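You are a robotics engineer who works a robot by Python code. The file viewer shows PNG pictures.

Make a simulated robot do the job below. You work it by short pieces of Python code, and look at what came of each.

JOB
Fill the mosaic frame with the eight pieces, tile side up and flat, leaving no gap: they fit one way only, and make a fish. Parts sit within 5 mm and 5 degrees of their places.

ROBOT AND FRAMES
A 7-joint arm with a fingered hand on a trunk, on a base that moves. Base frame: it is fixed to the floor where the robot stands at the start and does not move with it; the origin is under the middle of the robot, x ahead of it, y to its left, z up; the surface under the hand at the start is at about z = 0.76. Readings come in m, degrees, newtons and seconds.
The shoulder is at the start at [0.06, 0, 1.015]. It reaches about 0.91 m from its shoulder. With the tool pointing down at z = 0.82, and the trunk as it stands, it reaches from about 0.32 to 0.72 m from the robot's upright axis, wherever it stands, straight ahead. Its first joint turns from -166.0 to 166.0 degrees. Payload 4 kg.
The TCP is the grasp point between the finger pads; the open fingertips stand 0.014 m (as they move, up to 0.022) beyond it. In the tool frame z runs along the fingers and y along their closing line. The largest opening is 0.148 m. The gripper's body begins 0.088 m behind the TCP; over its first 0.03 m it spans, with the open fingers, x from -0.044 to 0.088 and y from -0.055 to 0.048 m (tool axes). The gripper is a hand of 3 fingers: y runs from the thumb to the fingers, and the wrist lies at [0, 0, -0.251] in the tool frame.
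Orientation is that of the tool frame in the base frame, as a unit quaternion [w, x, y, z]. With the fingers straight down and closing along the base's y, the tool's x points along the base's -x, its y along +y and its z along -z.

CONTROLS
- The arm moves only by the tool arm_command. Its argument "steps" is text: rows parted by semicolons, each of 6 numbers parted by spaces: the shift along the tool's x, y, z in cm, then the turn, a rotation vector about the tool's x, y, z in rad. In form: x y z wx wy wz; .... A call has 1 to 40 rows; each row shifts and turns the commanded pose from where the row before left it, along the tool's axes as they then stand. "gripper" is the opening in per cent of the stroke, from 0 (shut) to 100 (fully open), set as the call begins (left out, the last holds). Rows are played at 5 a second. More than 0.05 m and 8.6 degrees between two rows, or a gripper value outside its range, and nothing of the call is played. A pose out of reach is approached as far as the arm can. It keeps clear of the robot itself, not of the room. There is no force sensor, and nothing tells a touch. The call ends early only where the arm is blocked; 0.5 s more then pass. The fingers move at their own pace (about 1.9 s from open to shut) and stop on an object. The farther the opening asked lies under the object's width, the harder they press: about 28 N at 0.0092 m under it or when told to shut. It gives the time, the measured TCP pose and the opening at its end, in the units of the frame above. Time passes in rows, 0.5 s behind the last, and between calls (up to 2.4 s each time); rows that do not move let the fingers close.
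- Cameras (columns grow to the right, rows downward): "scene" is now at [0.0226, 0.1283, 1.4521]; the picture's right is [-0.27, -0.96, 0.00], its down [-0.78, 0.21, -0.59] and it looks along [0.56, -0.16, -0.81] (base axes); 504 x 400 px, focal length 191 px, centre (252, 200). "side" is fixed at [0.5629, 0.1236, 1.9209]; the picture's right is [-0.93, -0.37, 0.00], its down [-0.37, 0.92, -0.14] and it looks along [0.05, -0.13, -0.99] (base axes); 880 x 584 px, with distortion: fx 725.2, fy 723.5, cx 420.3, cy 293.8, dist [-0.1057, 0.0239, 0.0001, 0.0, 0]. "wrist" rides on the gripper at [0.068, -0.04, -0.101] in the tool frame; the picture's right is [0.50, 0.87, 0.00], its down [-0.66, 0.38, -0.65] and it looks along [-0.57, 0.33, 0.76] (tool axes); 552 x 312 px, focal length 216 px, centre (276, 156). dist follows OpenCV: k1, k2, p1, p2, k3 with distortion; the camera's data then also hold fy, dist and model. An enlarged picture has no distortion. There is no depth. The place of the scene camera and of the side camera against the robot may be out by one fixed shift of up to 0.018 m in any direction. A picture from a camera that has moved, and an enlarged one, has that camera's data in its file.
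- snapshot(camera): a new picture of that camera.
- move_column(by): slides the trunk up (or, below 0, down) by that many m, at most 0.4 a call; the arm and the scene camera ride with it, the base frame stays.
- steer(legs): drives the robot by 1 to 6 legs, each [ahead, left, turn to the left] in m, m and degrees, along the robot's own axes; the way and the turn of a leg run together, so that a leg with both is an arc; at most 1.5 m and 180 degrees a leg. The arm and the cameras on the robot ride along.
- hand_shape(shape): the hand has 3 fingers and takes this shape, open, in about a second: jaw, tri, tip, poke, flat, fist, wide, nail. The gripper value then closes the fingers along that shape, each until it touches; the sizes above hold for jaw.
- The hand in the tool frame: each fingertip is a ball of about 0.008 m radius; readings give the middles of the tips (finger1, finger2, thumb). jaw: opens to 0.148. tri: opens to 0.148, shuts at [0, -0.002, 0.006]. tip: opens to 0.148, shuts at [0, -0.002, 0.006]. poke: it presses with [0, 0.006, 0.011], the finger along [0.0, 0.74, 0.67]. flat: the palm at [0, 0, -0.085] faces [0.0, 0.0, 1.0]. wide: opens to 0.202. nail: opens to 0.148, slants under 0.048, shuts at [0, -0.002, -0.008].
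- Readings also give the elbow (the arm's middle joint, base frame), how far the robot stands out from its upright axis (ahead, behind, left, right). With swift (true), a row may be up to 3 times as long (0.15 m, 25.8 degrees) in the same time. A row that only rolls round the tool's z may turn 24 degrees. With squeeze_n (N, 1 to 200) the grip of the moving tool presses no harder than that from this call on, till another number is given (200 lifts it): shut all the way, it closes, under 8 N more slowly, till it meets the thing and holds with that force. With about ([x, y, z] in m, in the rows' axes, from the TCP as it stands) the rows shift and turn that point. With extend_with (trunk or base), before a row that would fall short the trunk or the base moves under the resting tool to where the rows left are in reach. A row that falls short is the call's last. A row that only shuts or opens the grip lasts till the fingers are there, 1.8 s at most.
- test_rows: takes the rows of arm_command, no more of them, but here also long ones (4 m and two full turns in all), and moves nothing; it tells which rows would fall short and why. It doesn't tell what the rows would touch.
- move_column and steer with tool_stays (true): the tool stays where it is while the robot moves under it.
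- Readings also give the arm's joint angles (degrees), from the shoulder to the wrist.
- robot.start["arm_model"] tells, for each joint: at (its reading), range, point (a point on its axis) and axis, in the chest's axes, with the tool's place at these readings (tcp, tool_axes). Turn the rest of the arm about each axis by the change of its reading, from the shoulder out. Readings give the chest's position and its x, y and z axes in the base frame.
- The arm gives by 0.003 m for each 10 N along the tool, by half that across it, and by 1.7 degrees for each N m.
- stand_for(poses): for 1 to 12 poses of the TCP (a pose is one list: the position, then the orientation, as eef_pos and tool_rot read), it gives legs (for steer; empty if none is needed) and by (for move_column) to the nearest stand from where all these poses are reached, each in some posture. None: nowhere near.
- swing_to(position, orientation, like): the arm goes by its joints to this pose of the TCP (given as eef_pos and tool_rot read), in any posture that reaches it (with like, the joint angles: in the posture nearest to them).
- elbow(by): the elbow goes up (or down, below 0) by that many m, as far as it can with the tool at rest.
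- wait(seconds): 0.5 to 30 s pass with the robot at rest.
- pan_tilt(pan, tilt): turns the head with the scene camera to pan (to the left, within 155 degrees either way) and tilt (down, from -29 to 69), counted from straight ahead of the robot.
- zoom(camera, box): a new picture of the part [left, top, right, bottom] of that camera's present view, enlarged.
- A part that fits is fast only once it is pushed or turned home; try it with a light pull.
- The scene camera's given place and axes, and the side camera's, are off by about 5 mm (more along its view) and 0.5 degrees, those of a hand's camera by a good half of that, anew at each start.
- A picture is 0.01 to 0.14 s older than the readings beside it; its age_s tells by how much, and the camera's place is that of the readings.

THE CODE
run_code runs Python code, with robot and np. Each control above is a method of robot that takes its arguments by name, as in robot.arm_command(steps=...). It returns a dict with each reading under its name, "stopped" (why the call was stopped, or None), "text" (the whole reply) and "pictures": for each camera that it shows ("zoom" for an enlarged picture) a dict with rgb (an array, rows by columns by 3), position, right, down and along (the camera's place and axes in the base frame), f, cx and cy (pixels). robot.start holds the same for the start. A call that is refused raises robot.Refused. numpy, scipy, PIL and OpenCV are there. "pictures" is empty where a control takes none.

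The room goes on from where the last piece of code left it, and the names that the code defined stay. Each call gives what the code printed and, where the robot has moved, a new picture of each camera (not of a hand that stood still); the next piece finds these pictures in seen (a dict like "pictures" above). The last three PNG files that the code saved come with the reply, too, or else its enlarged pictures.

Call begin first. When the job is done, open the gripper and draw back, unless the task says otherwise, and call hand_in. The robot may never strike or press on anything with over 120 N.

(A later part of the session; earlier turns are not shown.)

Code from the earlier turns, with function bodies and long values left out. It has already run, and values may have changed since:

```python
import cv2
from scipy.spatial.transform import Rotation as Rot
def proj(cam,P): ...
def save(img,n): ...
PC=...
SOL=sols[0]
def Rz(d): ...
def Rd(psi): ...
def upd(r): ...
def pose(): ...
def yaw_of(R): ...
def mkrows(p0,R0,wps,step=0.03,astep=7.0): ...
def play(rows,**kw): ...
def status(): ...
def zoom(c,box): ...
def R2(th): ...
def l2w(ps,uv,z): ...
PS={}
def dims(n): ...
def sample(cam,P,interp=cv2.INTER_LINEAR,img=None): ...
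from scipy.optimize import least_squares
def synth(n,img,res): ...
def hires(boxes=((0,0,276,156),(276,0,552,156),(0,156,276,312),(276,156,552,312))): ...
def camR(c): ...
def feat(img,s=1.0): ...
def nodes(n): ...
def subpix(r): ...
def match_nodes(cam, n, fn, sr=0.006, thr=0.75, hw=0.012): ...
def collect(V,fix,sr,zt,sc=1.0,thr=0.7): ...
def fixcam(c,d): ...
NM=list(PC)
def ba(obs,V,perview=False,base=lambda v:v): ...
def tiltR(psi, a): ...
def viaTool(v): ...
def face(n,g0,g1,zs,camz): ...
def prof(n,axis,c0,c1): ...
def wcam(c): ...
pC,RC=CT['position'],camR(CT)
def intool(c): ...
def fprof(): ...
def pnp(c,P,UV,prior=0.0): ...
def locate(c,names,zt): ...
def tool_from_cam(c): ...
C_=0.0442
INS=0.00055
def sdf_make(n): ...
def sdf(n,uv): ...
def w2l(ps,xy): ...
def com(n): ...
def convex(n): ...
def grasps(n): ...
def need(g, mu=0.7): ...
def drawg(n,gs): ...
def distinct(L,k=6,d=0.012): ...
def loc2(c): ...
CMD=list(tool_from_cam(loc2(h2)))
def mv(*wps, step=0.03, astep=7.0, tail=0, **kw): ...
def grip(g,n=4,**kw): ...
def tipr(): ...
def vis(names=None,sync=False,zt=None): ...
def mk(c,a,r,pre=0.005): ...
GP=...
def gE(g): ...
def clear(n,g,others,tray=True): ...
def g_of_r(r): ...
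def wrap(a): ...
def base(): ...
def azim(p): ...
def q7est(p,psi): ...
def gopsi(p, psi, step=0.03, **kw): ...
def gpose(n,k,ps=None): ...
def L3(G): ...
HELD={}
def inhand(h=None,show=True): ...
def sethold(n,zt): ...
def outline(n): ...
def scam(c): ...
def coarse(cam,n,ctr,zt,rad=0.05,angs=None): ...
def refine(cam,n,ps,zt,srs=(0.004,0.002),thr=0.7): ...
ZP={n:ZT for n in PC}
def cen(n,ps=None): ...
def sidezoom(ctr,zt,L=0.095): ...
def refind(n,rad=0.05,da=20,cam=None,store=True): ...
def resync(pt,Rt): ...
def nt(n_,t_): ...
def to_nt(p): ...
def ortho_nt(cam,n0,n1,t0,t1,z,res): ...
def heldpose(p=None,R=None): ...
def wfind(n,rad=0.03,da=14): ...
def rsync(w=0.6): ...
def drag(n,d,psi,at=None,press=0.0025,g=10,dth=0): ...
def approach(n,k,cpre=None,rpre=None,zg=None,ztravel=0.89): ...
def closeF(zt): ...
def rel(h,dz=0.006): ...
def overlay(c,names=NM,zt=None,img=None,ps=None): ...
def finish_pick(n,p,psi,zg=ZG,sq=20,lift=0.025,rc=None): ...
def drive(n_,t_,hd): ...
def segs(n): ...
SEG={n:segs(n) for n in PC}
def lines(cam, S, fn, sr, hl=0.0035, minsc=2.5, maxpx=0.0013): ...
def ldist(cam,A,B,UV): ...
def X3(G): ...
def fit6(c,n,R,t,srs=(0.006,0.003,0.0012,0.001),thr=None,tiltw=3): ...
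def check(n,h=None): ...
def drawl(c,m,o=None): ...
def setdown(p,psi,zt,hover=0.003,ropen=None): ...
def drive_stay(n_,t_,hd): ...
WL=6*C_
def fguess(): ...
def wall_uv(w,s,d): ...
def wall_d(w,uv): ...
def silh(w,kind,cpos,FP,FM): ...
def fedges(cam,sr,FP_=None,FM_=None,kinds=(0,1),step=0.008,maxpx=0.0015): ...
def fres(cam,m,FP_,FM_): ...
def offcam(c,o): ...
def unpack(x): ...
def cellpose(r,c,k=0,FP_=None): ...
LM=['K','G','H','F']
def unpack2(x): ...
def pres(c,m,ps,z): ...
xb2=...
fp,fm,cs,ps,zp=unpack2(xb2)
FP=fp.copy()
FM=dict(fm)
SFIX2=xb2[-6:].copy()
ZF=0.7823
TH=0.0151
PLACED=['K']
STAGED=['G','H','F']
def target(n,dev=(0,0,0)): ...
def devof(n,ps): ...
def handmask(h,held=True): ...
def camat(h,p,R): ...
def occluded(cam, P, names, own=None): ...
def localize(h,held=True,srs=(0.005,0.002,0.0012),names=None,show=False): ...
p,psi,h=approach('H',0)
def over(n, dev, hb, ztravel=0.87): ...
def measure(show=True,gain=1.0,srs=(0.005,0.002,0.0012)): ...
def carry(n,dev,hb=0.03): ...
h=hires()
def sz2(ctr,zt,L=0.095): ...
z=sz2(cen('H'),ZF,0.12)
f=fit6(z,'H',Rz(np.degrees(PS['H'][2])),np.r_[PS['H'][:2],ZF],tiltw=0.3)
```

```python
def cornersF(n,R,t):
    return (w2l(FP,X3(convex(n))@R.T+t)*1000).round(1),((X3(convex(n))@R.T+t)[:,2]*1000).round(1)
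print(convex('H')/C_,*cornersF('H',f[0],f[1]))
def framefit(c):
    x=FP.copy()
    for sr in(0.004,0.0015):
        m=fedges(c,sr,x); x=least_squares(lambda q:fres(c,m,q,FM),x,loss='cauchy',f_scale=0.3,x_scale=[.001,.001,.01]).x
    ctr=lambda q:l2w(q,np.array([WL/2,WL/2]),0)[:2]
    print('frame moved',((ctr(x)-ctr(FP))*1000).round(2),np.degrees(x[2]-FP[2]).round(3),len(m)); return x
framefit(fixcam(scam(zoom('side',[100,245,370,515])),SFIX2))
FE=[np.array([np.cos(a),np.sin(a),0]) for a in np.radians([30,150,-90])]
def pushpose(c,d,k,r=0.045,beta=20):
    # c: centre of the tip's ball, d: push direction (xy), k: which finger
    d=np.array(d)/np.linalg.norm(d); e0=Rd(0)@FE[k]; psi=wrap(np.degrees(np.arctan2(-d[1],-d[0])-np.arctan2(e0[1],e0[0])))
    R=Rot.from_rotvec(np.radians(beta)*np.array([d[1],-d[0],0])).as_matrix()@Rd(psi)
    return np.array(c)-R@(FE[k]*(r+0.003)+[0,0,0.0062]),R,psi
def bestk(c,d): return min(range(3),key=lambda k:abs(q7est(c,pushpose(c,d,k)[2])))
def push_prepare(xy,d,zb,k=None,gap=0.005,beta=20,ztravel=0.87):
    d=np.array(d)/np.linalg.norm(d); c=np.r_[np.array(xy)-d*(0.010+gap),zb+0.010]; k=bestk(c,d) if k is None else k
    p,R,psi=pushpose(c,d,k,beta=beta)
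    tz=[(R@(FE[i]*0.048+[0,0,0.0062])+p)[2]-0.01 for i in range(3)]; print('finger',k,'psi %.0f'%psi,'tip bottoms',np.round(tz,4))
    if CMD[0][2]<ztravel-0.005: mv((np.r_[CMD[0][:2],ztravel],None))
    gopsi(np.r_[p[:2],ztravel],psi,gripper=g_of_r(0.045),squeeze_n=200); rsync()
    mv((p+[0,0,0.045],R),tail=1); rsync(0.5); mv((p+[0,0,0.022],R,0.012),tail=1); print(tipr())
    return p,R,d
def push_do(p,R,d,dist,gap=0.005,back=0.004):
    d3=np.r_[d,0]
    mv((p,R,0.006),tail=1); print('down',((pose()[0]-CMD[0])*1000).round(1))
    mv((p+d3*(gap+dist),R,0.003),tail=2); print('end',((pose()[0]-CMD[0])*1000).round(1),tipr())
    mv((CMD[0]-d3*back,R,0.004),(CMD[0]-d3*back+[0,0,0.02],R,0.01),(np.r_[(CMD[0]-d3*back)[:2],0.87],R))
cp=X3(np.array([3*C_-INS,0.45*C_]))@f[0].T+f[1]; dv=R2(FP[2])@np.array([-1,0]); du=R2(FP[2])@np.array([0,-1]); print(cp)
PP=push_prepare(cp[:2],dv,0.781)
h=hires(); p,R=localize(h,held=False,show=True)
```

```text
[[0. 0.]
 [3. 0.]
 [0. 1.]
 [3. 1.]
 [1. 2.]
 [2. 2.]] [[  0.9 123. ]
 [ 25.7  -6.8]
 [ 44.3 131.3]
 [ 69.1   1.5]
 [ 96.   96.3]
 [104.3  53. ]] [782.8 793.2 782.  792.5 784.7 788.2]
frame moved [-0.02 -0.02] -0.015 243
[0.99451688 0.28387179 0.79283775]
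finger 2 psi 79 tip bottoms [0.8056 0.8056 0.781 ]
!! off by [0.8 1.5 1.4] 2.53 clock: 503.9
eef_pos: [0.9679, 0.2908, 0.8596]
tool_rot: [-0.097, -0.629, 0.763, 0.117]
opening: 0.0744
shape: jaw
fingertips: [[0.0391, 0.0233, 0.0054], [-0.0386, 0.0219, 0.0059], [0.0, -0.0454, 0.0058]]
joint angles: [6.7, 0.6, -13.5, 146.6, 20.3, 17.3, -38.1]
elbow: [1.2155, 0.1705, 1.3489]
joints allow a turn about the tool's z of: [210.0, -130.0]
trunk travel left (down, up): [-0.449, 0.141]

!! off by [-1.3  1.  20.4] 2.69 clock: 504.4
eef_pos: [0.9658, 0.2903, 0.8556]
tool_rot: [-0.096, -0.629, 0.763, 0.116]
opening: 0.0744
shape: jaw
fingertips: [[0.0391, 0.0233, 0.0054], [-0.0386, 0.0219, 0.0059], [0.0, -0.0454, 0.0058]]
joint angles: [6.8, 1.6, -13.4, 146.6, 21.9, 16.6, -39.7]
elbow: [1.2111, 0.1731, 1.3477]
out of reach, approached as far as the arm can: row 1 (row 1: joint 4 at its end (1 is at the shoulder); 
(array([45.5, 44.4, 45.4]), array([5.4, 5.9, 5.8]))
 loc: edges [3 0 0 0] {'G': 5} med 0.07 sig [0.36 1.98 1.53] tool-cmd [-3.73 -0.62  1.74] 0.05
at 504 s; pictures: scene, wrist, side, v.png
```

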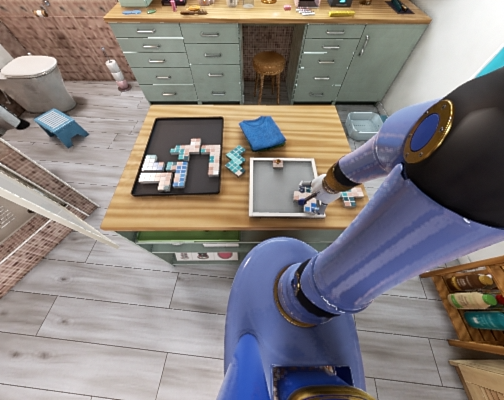

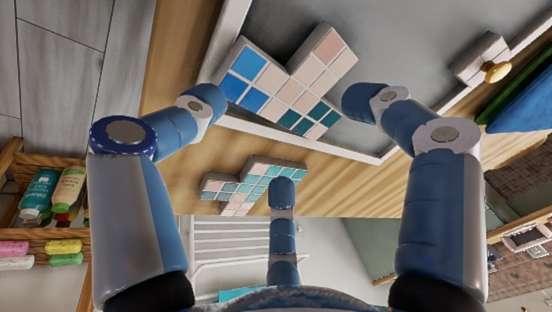

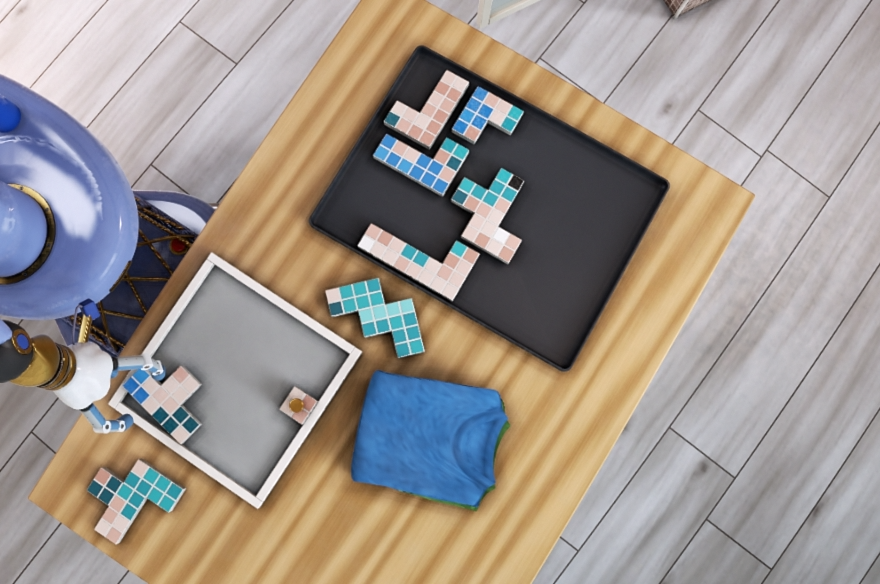

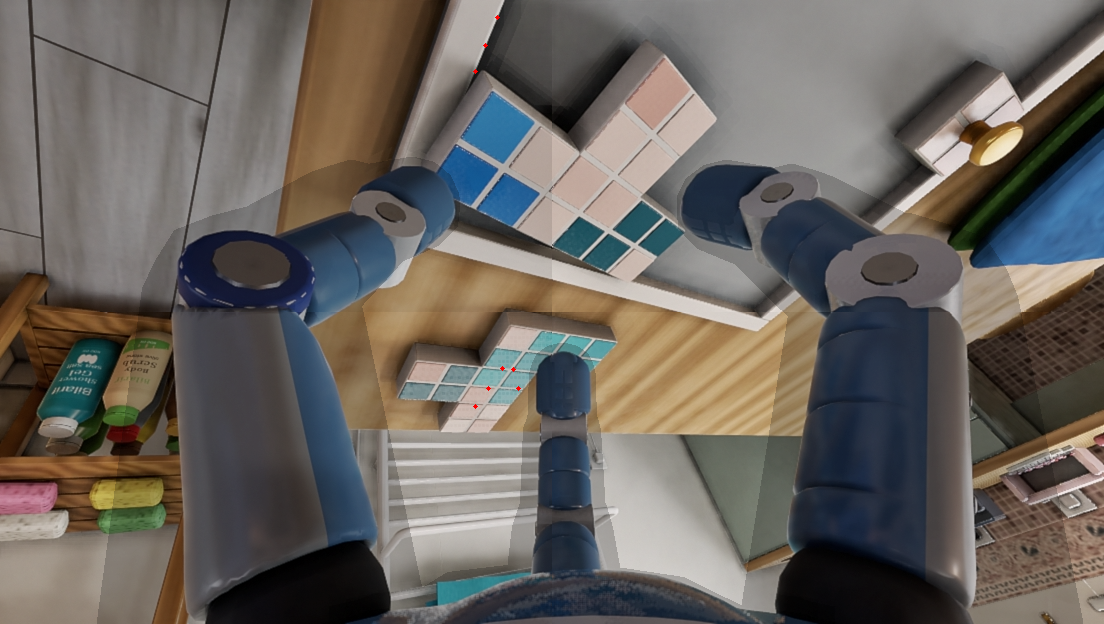

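```python
def mv(*wps,step=0.03,astep=7.0,tail=0,**kw):
    W=[]; R=CMD[1]
    for w in wps:
        R=R if w[1] is None else w[1]; W.append((np.array(w[0],float),R)+tuple(w[2:]))
    rows=mkrows(CMD[0],CMD[1],W,step,astep)+[np.zeros(6)]*tail
    r=play(rows,**kw); CMD[0],CMD[1]=W[-1][0].copy(),W[-1][1].copy()
    p,R=pose(); e=np.linalg.norm(p-CMD[0]); ea=np.degrees(Rot.from_matrix(R.T@CMD[1]).magnitude())
    short='out of reach' in r['text']
    if r.get('stopped') or short or e>0.008 or ea>2:
        print('!! off by',((p-CMD[0])*1000).round(1),round(ea,2),r['text'][250:700])
        if r.get('stopped') or short: CMD[0],CMD[1]=p,R; raise RuntimeError('stopped or short')
    return r
CMD[0],CMD[1]=pose()
mv((CMD[0]+[0,0,0.05],None)); CMD[0],CMD[1]=pose(); mv((CMD[0]+[-0.03,0,0],Rd(79))); rsync(1.0); status()
drive(1.39,0.36,170); rsync(1.0)
PP=push_prepare(cp[:2],dv,0.781)
h=hires(); p,R=localize(h,held=False,show=True); status()
f2=fit6(camat(h,p,R),'H',f[0],f[1]); print(cornersF('H',f2[0],f2[1]))
```

```text
p [0.936  0.2918 0.9073] yaw 79.04 tilt [-0.47  0.21] open 0.0744 q [5.3, 7.3, -8.8, 124.2, 1.4, 48.1, -14.1] base [1.3108, 0.1383, 169.6] t 506.4
base nt [1.388 0.366] 170.1 tool-cmd [ 0.8 -6.  -1.8] [0.446, 0.31, 0.329, 0.273]
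finger 2 psi 79 tip bottoms [0.8056 0.8056 0.781 ]
(array([45.5, 44.4, 45.4]), array([5.4, 5.9, 5.8]))
 loc: edges [ 5 10 32  0] {'G': 24} med 0.03 sig [0.05 0.3  0.3 ] tool-cmd [ 0.11  0.44 -1.07] 0.0
p [0.9661 0.2906 0.8346] yaw 78.79 tilt [-19.19   3.81] open 0.0744 q [13.7, 18.8, 0.8, 128.2, 15.9, 13.9, -26.6] base [1.4296, 0.1298, 170.1] t 511.4
(array([[  1. , 123.2],
       [ 25.5,  -6.7],
       [ 44.4, 131.4],
       [ 69. ,   1.4],
       [ 96. ,  96.2],
       [104.2,  52.9]]), array([783. , 792.9, 782.4, 792.3, 785.1, 788.4]))
at 511 s; pictures: scene, wrist, side, v.png
```

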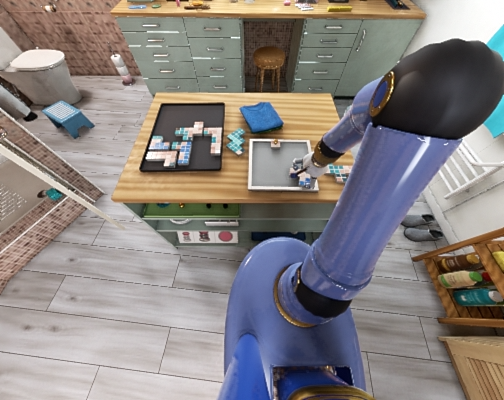

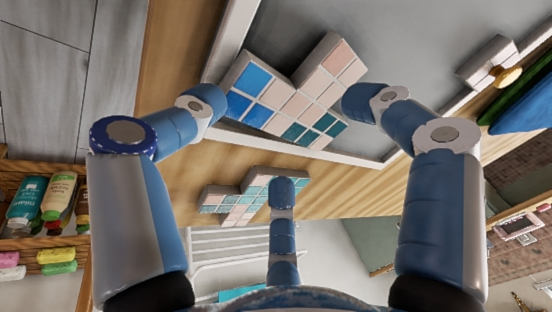

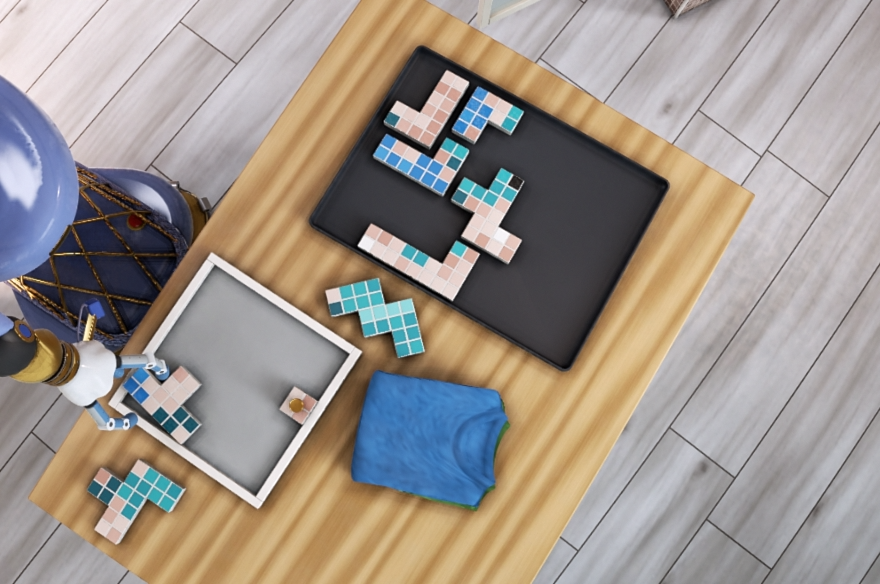

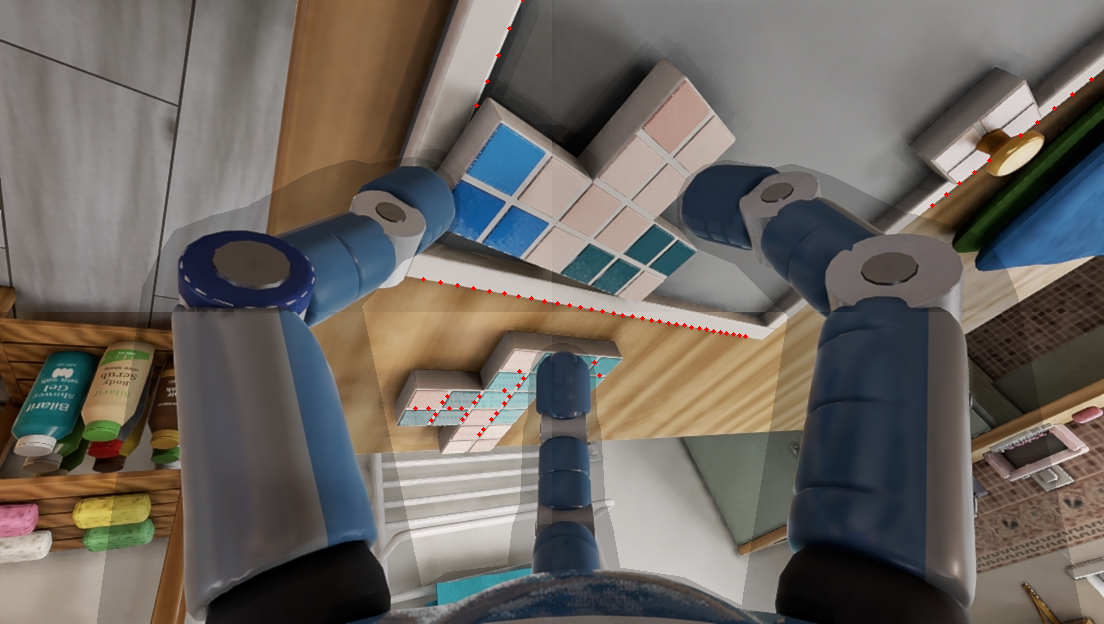

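```python
CMD[0]=p
push_do(*PP,0.011)
def look(n,held=False,rad=0.02,da=14,show=True,store=True):
    # place of a lying piece from the wrist picture, tied to the frame
    h=hires(); p,R=localize(h,held=held,names=[m for m in PLACED+STAGED if m!=n]); c=camat(h,p,R)
    ps,sc=coarse(c,n,cen(n),ZP[n],rad,np.degrees(PS[n][2])+np.arange(-da,da+.1,2))
    f=fit6(c,n,Rz(np.degrees(ps[2])),np.r_[ps[:2],ZP[n]],tiltw=0.5); R_,t=f[:2]; cm=R_@X3(com(n))+t; th=np.arctan2(R_[1,0],R_[0,0]); c_=com(n)
    ps=np.r_[cm[:2]-R2(th)@np.array([-c_[1],-c_[0]]),th]
    print(n,'dev',devof(n,ps).round(2),'z %.1f'%(cm[2]*1000),'tilt',np.degrees(R_[:2,2]).round(2),f[2]); 
    if store: PS[n]=ps
    CMD[0]=p
    if show: save(overlay(c,[n]),'v.png')
    return f
f=look('H'); print(cornersF('H',f[0],f[1]))
```

```text
down [ 0.2 -0.6  0.4]
end [-0.6 -0.4  1. ] (array([45.5, 44.4, 45.4]), array([5.4, 5.9, 5.8]))
 loc: edges [ 6 11 28  0] {'K': 1, 'G': 41} med 0.03 sig [0.09 0.2  0.24] tool-cmd [-0.15  0.08  0.26] 0.02
H dev [12.61  4.63 -8.38] z 782.5 tilt [ 0.06 -0.03] 42
(array([[  3.3, 131.7],
       [ 22.6,   0.5],
       [ 47. , 138.1],
       [ 66.4,   6.9],
       [ 97.2, 100.8],
       [103.6,  57.1]]), array([782.6, 782.4, 782.6, 782.4, 782.5, 782.5]))
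at 516 s; pictures: scene, wrist, side, v.png
```

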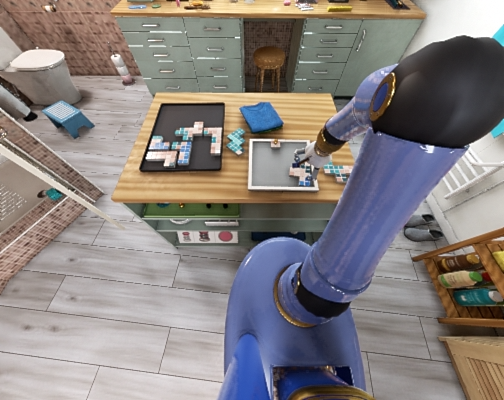

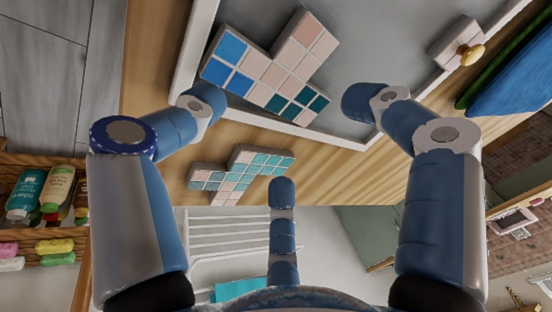

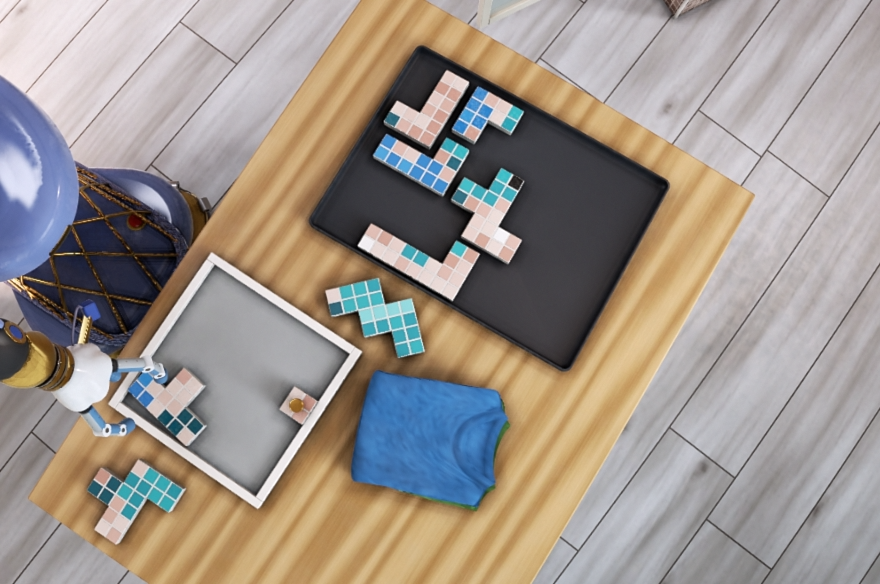

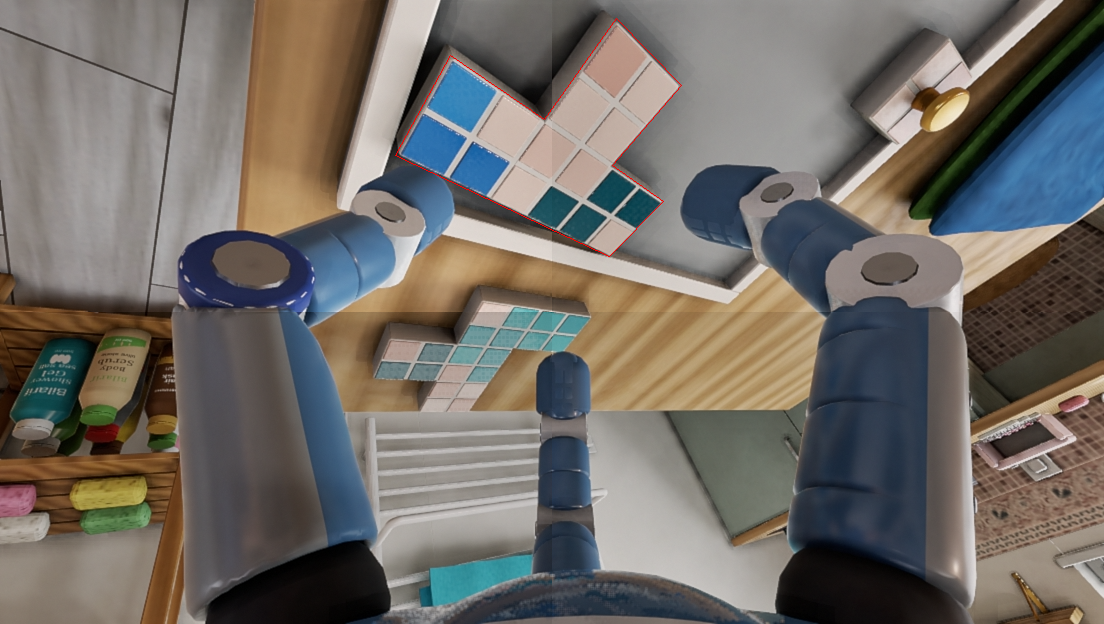

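```python
def push_prepare(xy,d,zb,k=None,gap=0.006,beta=20,ztravel=0.87):
    d=np.array(d)/np.linalg.norm(d); c=np.r_[np.array(xy)-d*(0.0068+gap),zb+0.010]; k=bestk(c,d) if k is None else k
    p,R,psi=pushpose(c,d,k,beta=beta); print('finger',k,'psi %.0f'%psi)
    if CMD[0][2]<ztravel-0.005: mv((np.r_[CMD[0][:2],ztravel],None))
    gopsi(np.r_[p[:2],ztravel],psi,gripper=g_of_r(0.045),squeeze_n=200); rsync()
    mv((p+[0,0,0.045],R),tail=1); rsync(0.5); mv((p+[0,0,0.020],R,0.012),tail=1); print(tipr())
    return p,R,d
def push_do(p,R,d,dist,gap=0.006,back=0.004,lift=True):
    d3=np.r_[d,0]
    mv((p,R,0.006),tail=1); print('down',((pose()[0]-CMD[0])*1000).round(1))
    mv((p+d3*(gap+dist),R,0.003),tail=2); print('end',((pose()[0]-CMD[0])*1000).round(1),tipr())
    if lift: push_lift(d,back)
def push_lift(d,back=0.004):
    q=CMD[0]-np.r_[d,0]*back; mv((q,None,0.004),(q+[0,0,0.02],None,0.01),(np.r_[q[:2],0.86],None))
cp=l2w(PS['H'],np.array([1.62*C_,2*C_-INS]),0)[:2]; print(w2l(FP,cp)*1000)
PP=push_prepare(cp,-du,ZF-0.012); f=look('H',rad=0.01,da=2)
push_do(*PP,w2l(FP,cp)[0]-0.0885,lift=False); f=look('H',rad=0.02,da=12); print(cornersF('H',f[0],f[1]))
```

```text
[100.64711528  73.65394254]
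finger 0 psi 109
(array([45.5, 44.4, 45.4]), array([5.4, 5.9, 5.8]))
 loc: edges [ 3  2 16  0] {'G': 17} med 0.04 sig [0.36 0.32 0.26] tool-cmd [ 0.12 -0.9  -0.29] -0.14
H dev [13.    4.78 -8.46] z 782.8 tilt [-0.09 -0.01] 38
down [1.1 0.3 1.2]
end [-0.4  0.  -0.1] (array([45.4, 44.4, 45.4]), array([6.2, 5.9, 5.8]))
 loc: edges [ 2  1 17  0] {'G': 18} med 0.04 sig [0.3  0.3  0.27] tool-cmd [-0.72 -0.2   0.12] 0.19
H dev [-0.37  7.83 -0.08] z 783.0 tilt [-0.13  0.02] 34
(array([[ -0.5, 140.4],
       [ -0.3,   7.8],
       [ 43.7, 140.4],
       [ 43.9,   7.8],
       [ 88. ,  96.3],
       [ 88.1,  52.1]]), array([782.8, 783.1, 782.8, 783.1, 782.9, 783. ]))
at 523 s; pictures: scene, wrist, side, v.png
```

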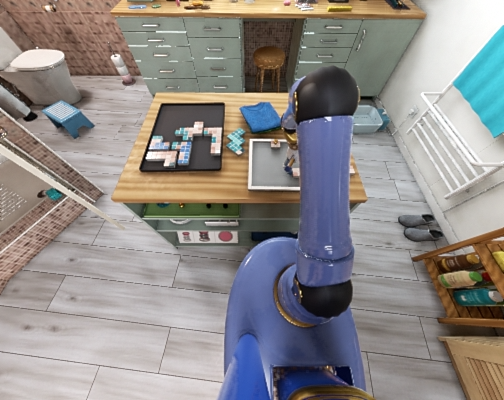

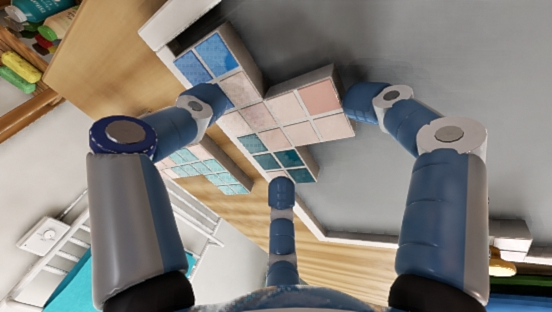

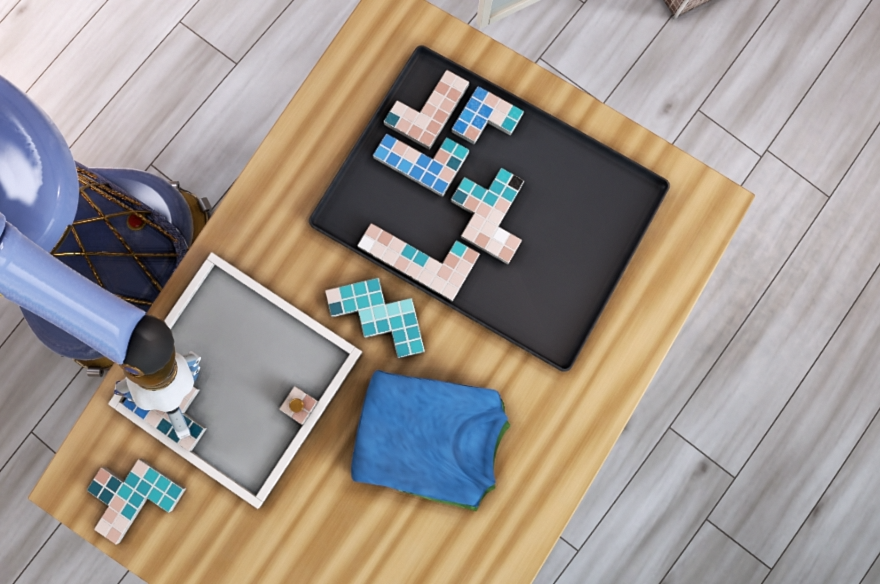

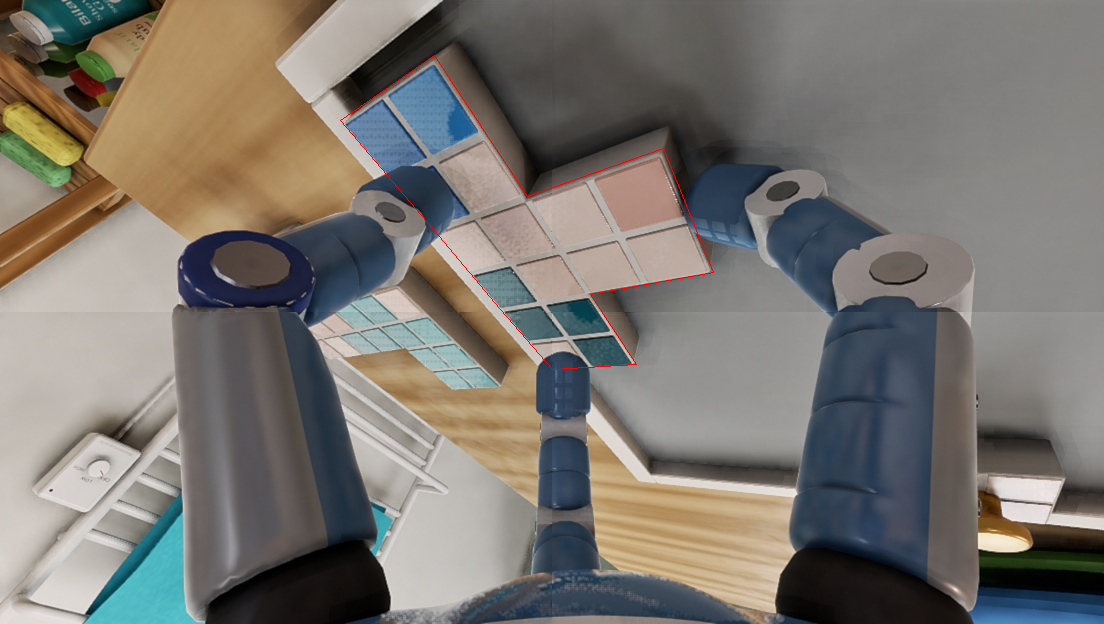

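```python
push_lift(-du)
cp=l2w(PS['H'],np.array([INS,0.66*C_]),0)[:2]; print(w2l(FP,cp)*1000)
PP=push_prepare(cp,-dv,ZF-0.012); f=look('H',rad=0.01,da=2,store=False)
push_do(*PP,0.0083)
gopsi(np.r_[nt(0.85,0.10),0.90],100); rsync()
def survey(names,pic=True):
    global FP
    z=fixcam(scam(zoom('side',[100,245,370,515])),SFIX2); x=framefit(z); out={}
    for n in names:
        c=sz2(cen(n),ZF,0.085); f=fit6(c,n,Rz(np.degrees(PS[n][2])),np.r_[PS[n][:2],ZF],srs=(0.01,0.004,0.0015,0.001),tiltw=1)
        if f is None: print(n,'not seen'); continue
        ps=np.r_[f[1][:2],np.arctan2(f[0][1,0],f[0][0,0])]; ps=PS[n].copy()
        for sr in(0.01,0.003,0.001):
            m=lines(c,SEG[n],lambda G:l2w(ps,G,ZF),sr); ps=least_squares(lambda q:pres(c,m,q,ZF),ps,loss='soft_l1' if sr>0.005 else 'cauchy',f_scale=0.5,x_scale=[.001,.001,.01]).x
        cm=f[0]@X3(com(n))+f[1]; print(n,'dev',devof(n,ps).round(2),'| free fit z %.1f'%(cm[2]*1000),'tilt',np.degrees(f[0][:2,2]).round(1),len(m)); PS[n]=ps
    if pic:
        G=np.stack(np.meshgrid(np.arange(-0.025,WL+0.025,0.0003),np.arange(-0.025,WL+0.025,0.0003)),-1); save(sample(z,l2w(FP,G,ZF),cv2.INTER_CUBIC),'o.png')
    return x
PS['H']=target('H'); survey(['H']);
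```

```text
[ 28.70882723 139.87706256]
finger 0 psi 19
(array([44.6, 44.4, 45.4]), array([5.5, 5.9, 5.8]))
 loc: edges [10  0 22  0] {'G': 14} med 0.02 sig [0.26 0.25 0.18] tool-cmd [-0.02  0.97 -0.83] 0.14
H dev [-1.21  7.48  0.08] z 782.4 tilt [-0.08 -0.14] 37
down [ 1.4 -0.4  0.3]
end [ 0.1 -0.7  1.6] (array([47. , 44.4, 45.4]), array([6.4, 5.9, 5.8]))
frame moved [-0.02 -0.03] -0.021 235
H dev [-0.71 -1.24  0.17] | free fit z 782.6 tilt [-0.1 -0.1] 36
at 538 s; pictures: scene, wrist, side, v.png, o.png
```

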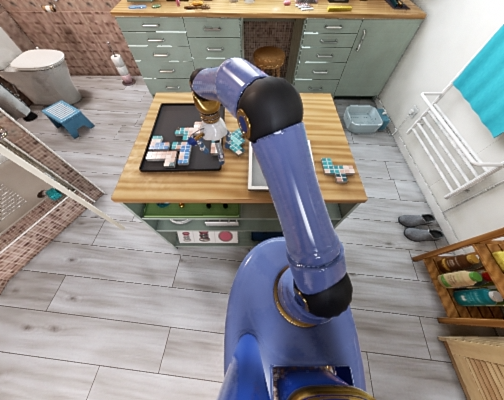

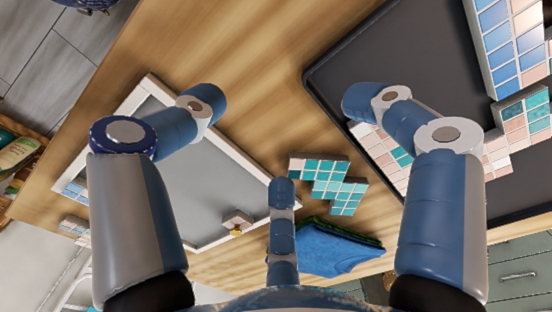

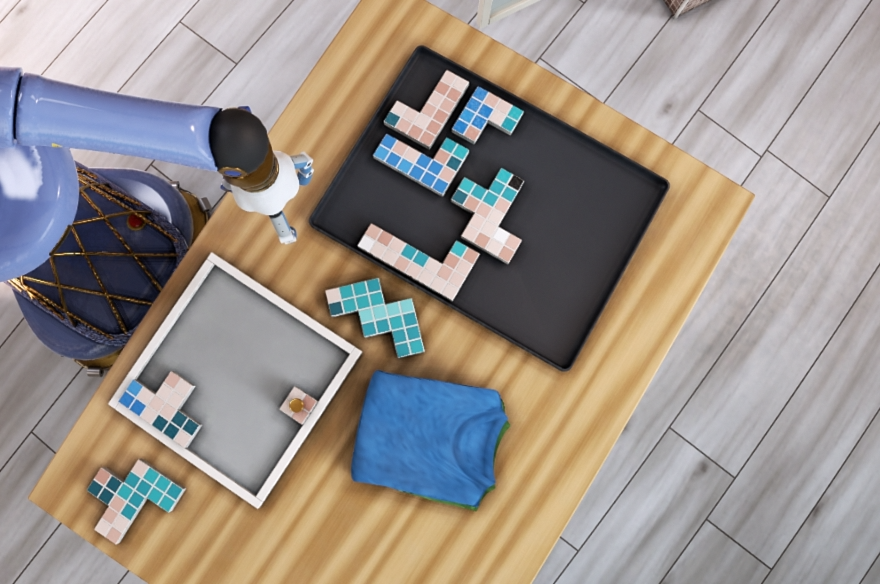

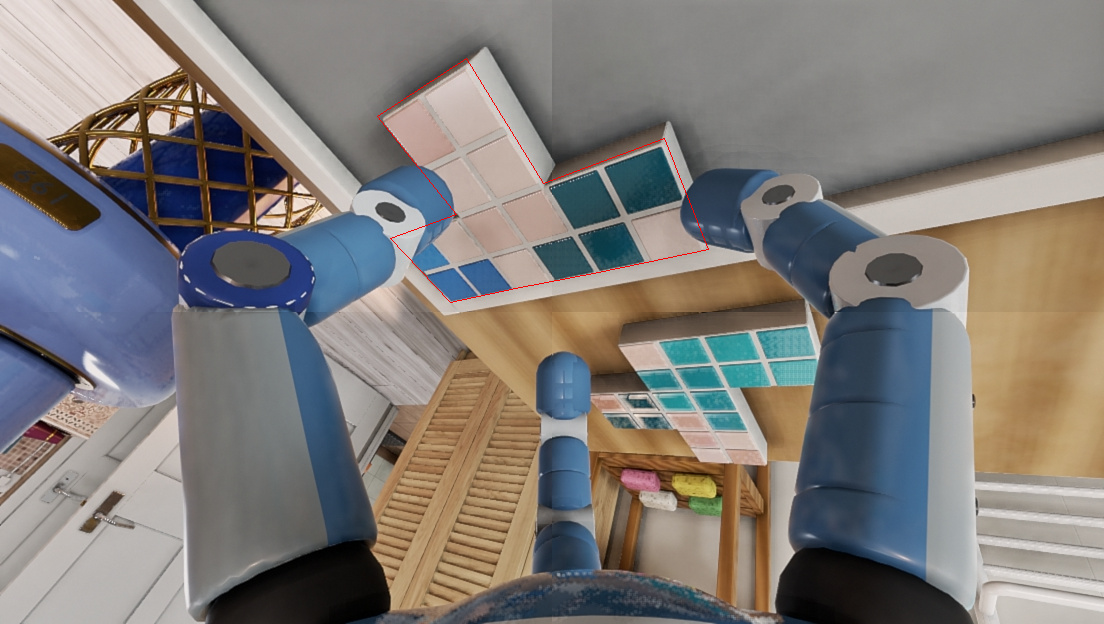

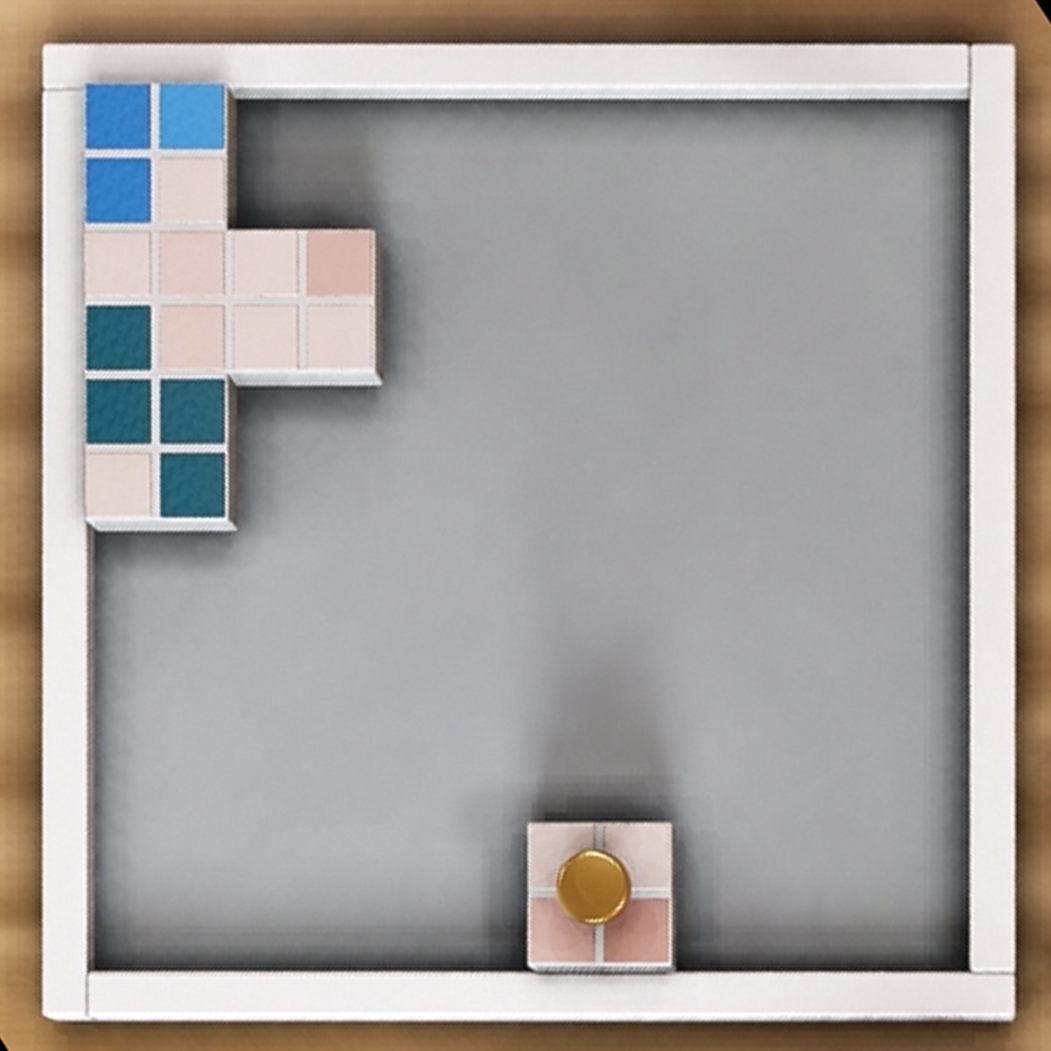

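```python
PLACED.append('H')
def inhand(h=None,show=True):
    h=hires() if h is None else h; n=HELD['n']; f=fit6(intool(h),n,HELD['R'],HELD['t'],srs=(0.004,0.002,0.001))
    ok=f is not None and f[2]>=12
    if ok:
        R,t,k,e=f; cc=R@X3(GP[n]['c'])+t; c0=HELD['R']@X3(GP[n]['c'])+HELD['t']
        if show: print('inhand',n,(cc*1000).round(2),'tilt',np.degrees(R[:2,2]).round(2),'yaw %.2f'%np.degrees(np.arctan2(R[1,0],R[0,0])),'n',k,'rms %.2f'%e)
        ok=np.linalg.norm(cc-c0)<0.006 and np.abs(np.degrees(R[:2,2])).max()<4
    if not ok: save(h['rgb'],'v.png'); raise RuntimeError('piece not seen in hand as expected %s'%(f,))
    HELD['R'],HELD['t']=R,t; HELD['z']=cc[2]; return h
def finish_pick(n,p,psi,zg=0.0055,sq=20,lift=0.012,rc=None):
    zt=ZP[n]; g=GP[n]
    for i in range(3):
        mv((np.r_[p,zt+zg],Rd(psi),0.006),tail=1); pt,Rt,h=check(n); resync(pt,Rt); sethold(n,zt); inhand(h)
        if abs(HELD['z']-zg)<0.0006 or abs(HELD['z']-zg)>0.003: break
        mv((np.r_[p,zt+zg+0.004],Rd(psi),0.006))
    if abs(HELD['z']-zg)>0.0025: raise RuntimeError('not down')
    if n=='F': closeF(zt+zg)
    else: grip(g_of_r(g['r']-0.002),3,squeeze_n=sq)
    grip(g_of_r(g['r']-0.009 if rc is None else rc),5,squeeze_n=sq); print(tipr()); inhand()
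    mv((CMD[0]+[0,0,lift],None,0.004),tail=1); inhand(); upd(robot.wait(seconds=4)); print(tipr()); h=inhand()
    if HELD['z']>0.0057: raise RuntimeError('grip too shallow')
    return h
def carry(n,dev,hb=0.03,ztravel=0.85):
    mv((np.r_[CMD[0][:2],ztravel],None,0.012)); inhand(); p,R=over(n,dev,hb); gopsi(np.r_[p[:2],ztravel],yaw_of(R),step=0.02); rsync(); inhand()
    p,R=over(n,dev,hb); mv((p,R,0.012),tail=2); rsync(0.5); status()
drive(1.39,0.05,170); drive(1.268,0.05,170); rsync(1.0)
for n in 'ABCDE': refind(n,0.03,6)
p,psi,h=approach('E',2,ztravel=0.87); h=finish_pick('E',p,psi); save(h['rgb'],'v.png')
```

```text
base nt [1.394 0.051] 170.1 tool-cmd [-4.3  1.7 -1.3] [0.604, 0.311, 0.343, 0.281]
base nt [1.268 0.044] 170.0 tool-cmd [-3.4  5.8  0.4] [0.604, 0.323, 0.343, 0.284]
A score 0.81 nodes 9 rms 0.03 centre [641.3 -58.1] ang -8.33 moved [-0.   0.1] -0.1
B score 0.91 nodes 7 rms 0.03 centre [ 699.5 -212.8] ang -8.39 moved [ 0.2 -0.1] -0.02
C score 0.82 nodes 7 rms 0.04 centre [ 724.4 -298.5] ang -8.34 moved [0.1 0. ] 0.0
D score 0.81 nodes 4 rms 0.06 centre [ 633.9 -327.2] ang -8.59 moved [-0.  -0.1] -0.13
E score 0.88 nodes 9 rms 0.04 centre [ 567.5 -173.2] ang -8.38 moved [0.1 0. ] -0.03
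check E k 46 rms 0.12 tool-cmd [ 0.6  -0.57 -0.25] yaw -0.33 tilt [-0.37 -0.43]
(array([44.9, 44.4, 44.5]), array([5.9, 5.9, 6.4])) [-18.9, 60.7, -14.4, 53.7, 13.9, 66.9, 64.8]
check E k 47 rms 0.14 tool-cmd [-0.98 -1.07  0.91] yaw 0.43 tilt [-0.2  -0.21]
inhand E [-1.34  0.63  6.4 ] tilt [ 0.26 -0.12] yaw -149.57 n 47 rms 0.14
check E k 47 rms 0.13 tool-cmd [ 0.46 -0.25 -0.64] yaw -0.06 tilt [-0.17 -0.18]
inhand E [0.31 0.41 4.86] tilt [ 0.23 -0.1 ] yaw -150.06 n 47 rms 0.13
check E k 46 rms 0.14 tool-cmd [ 0.44  0.8  -0.26] yaw -0.06 tilt [-0.18 -0.18]
inhand E [ 0.68 -0.58  5.24] tilt [ 0.23 -0.1 ] yaw -150.06 n 46 rms 0.14
(array([37.3, 31. , 30.9]), array([5.6, 4.2, 4.6]))
inhand E [1.31 1.21 4.46] tilt [ 0.54 -0.3 ] yaw -149.73 n 45 rms 0.12
inhand E [1.57 1.19 4.46] tilt [ 0.67 -0.24] yaw -150.39 n 46 rms 0.12
(array([37.8, 31.6, 30.9]), array([5.8, 4.8, 4.6]))
inhand E [1.53 1.39 4.51] tilt [ 0.42 -0.11] yaw -150.38 n 46 rms 0.12
at 560 s; pictures: scene, wrist, side, v.png
```

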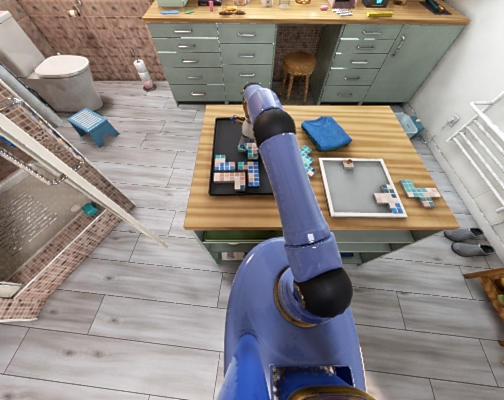

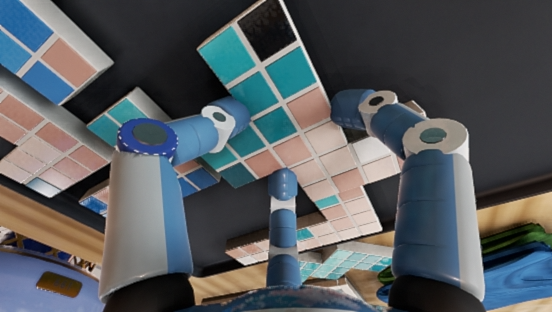

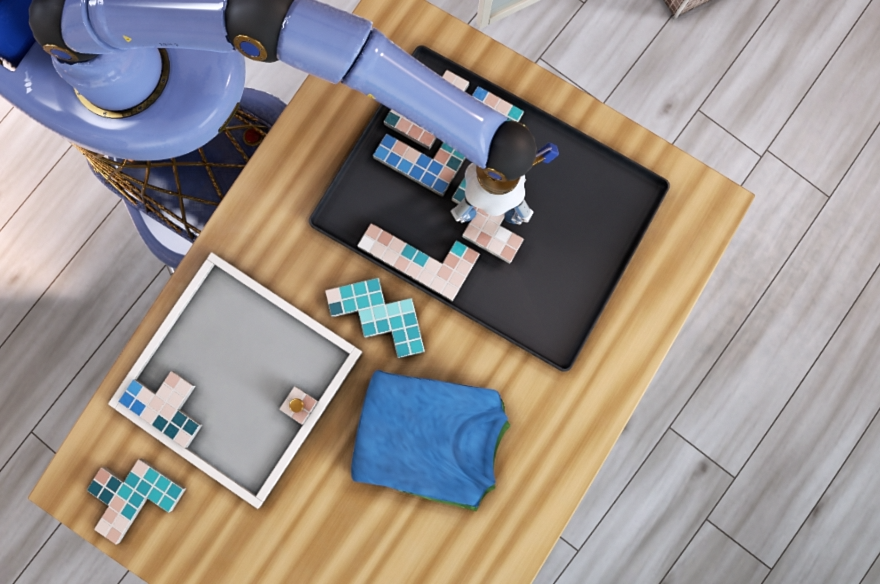

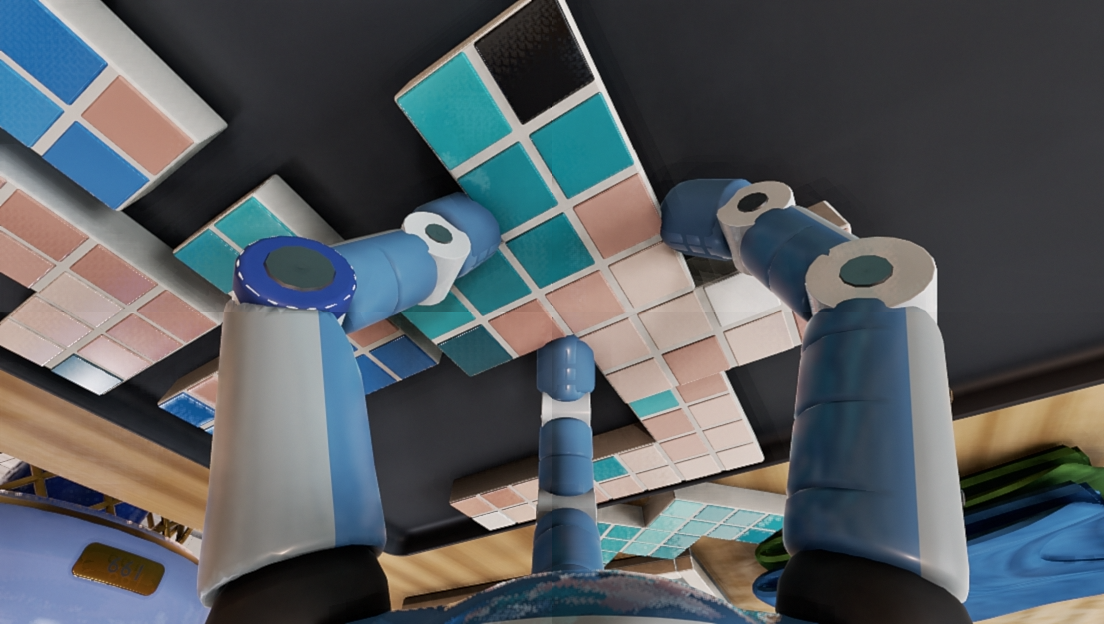

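```python
carry('E',(-4,-50,0),hb=0.025); measure()
p,R=over('E',(-4,-50,0),0.014); mv((p,R,0.006),tail=2); measure();
```

```text
inhand E [1.28 1.64 4.72] tilt [-0.12 -0.47] yaw -150.01 n 45 rms 0.10
inhand E [1.56 1.8  4.53] tilt [-0.23 -0.22] yaw -150.56 n 48 rms 0.15
p [0.8195 0.1781 0.8114] yaw 108.14 tilt [ 0.25 -0.04] open 0.0522 q [32.4, 39.1, 1.4, 93.0, -1.3, 48.1, -58.7] base [1.2579, -0.1685, 170.0] t 567.8
inhand E [1.56 1.81 4.53] tilt [-0.25 -0.23] yaw -150.57 n 48 rms 0.16
 loc: edges [ 0 19  7  8] {'H': 17, 'G': 23, 'F': 28} med 0.14 sig [0.07 0.04 0.04] tool-cmd [-0.43 -0.42  0.02] -0.05
 => E dev [ -3.51 -49.35  -0.09] underside 24.9 tilt [-0.05  0.34]
inhand E [1.82 2.58 4.58] tilt [-0.75 -0.37] yaw -151.06 n 48 rms 0.17
 loc: edges [ 0 18  7  8] {'K': 2, 'H': 15, 'G': 18, 'F': 20} med 0.17 sig [0.09 0.04 0.03] tool-cmd [-0.25 -0.09  0.41] -0.06
 => E dev [ -3.2  -49.27   0.44] underside 14.5 tilt [0.29 0.31]
at 569 s; pictures: scene, wrist, side, v.png
```

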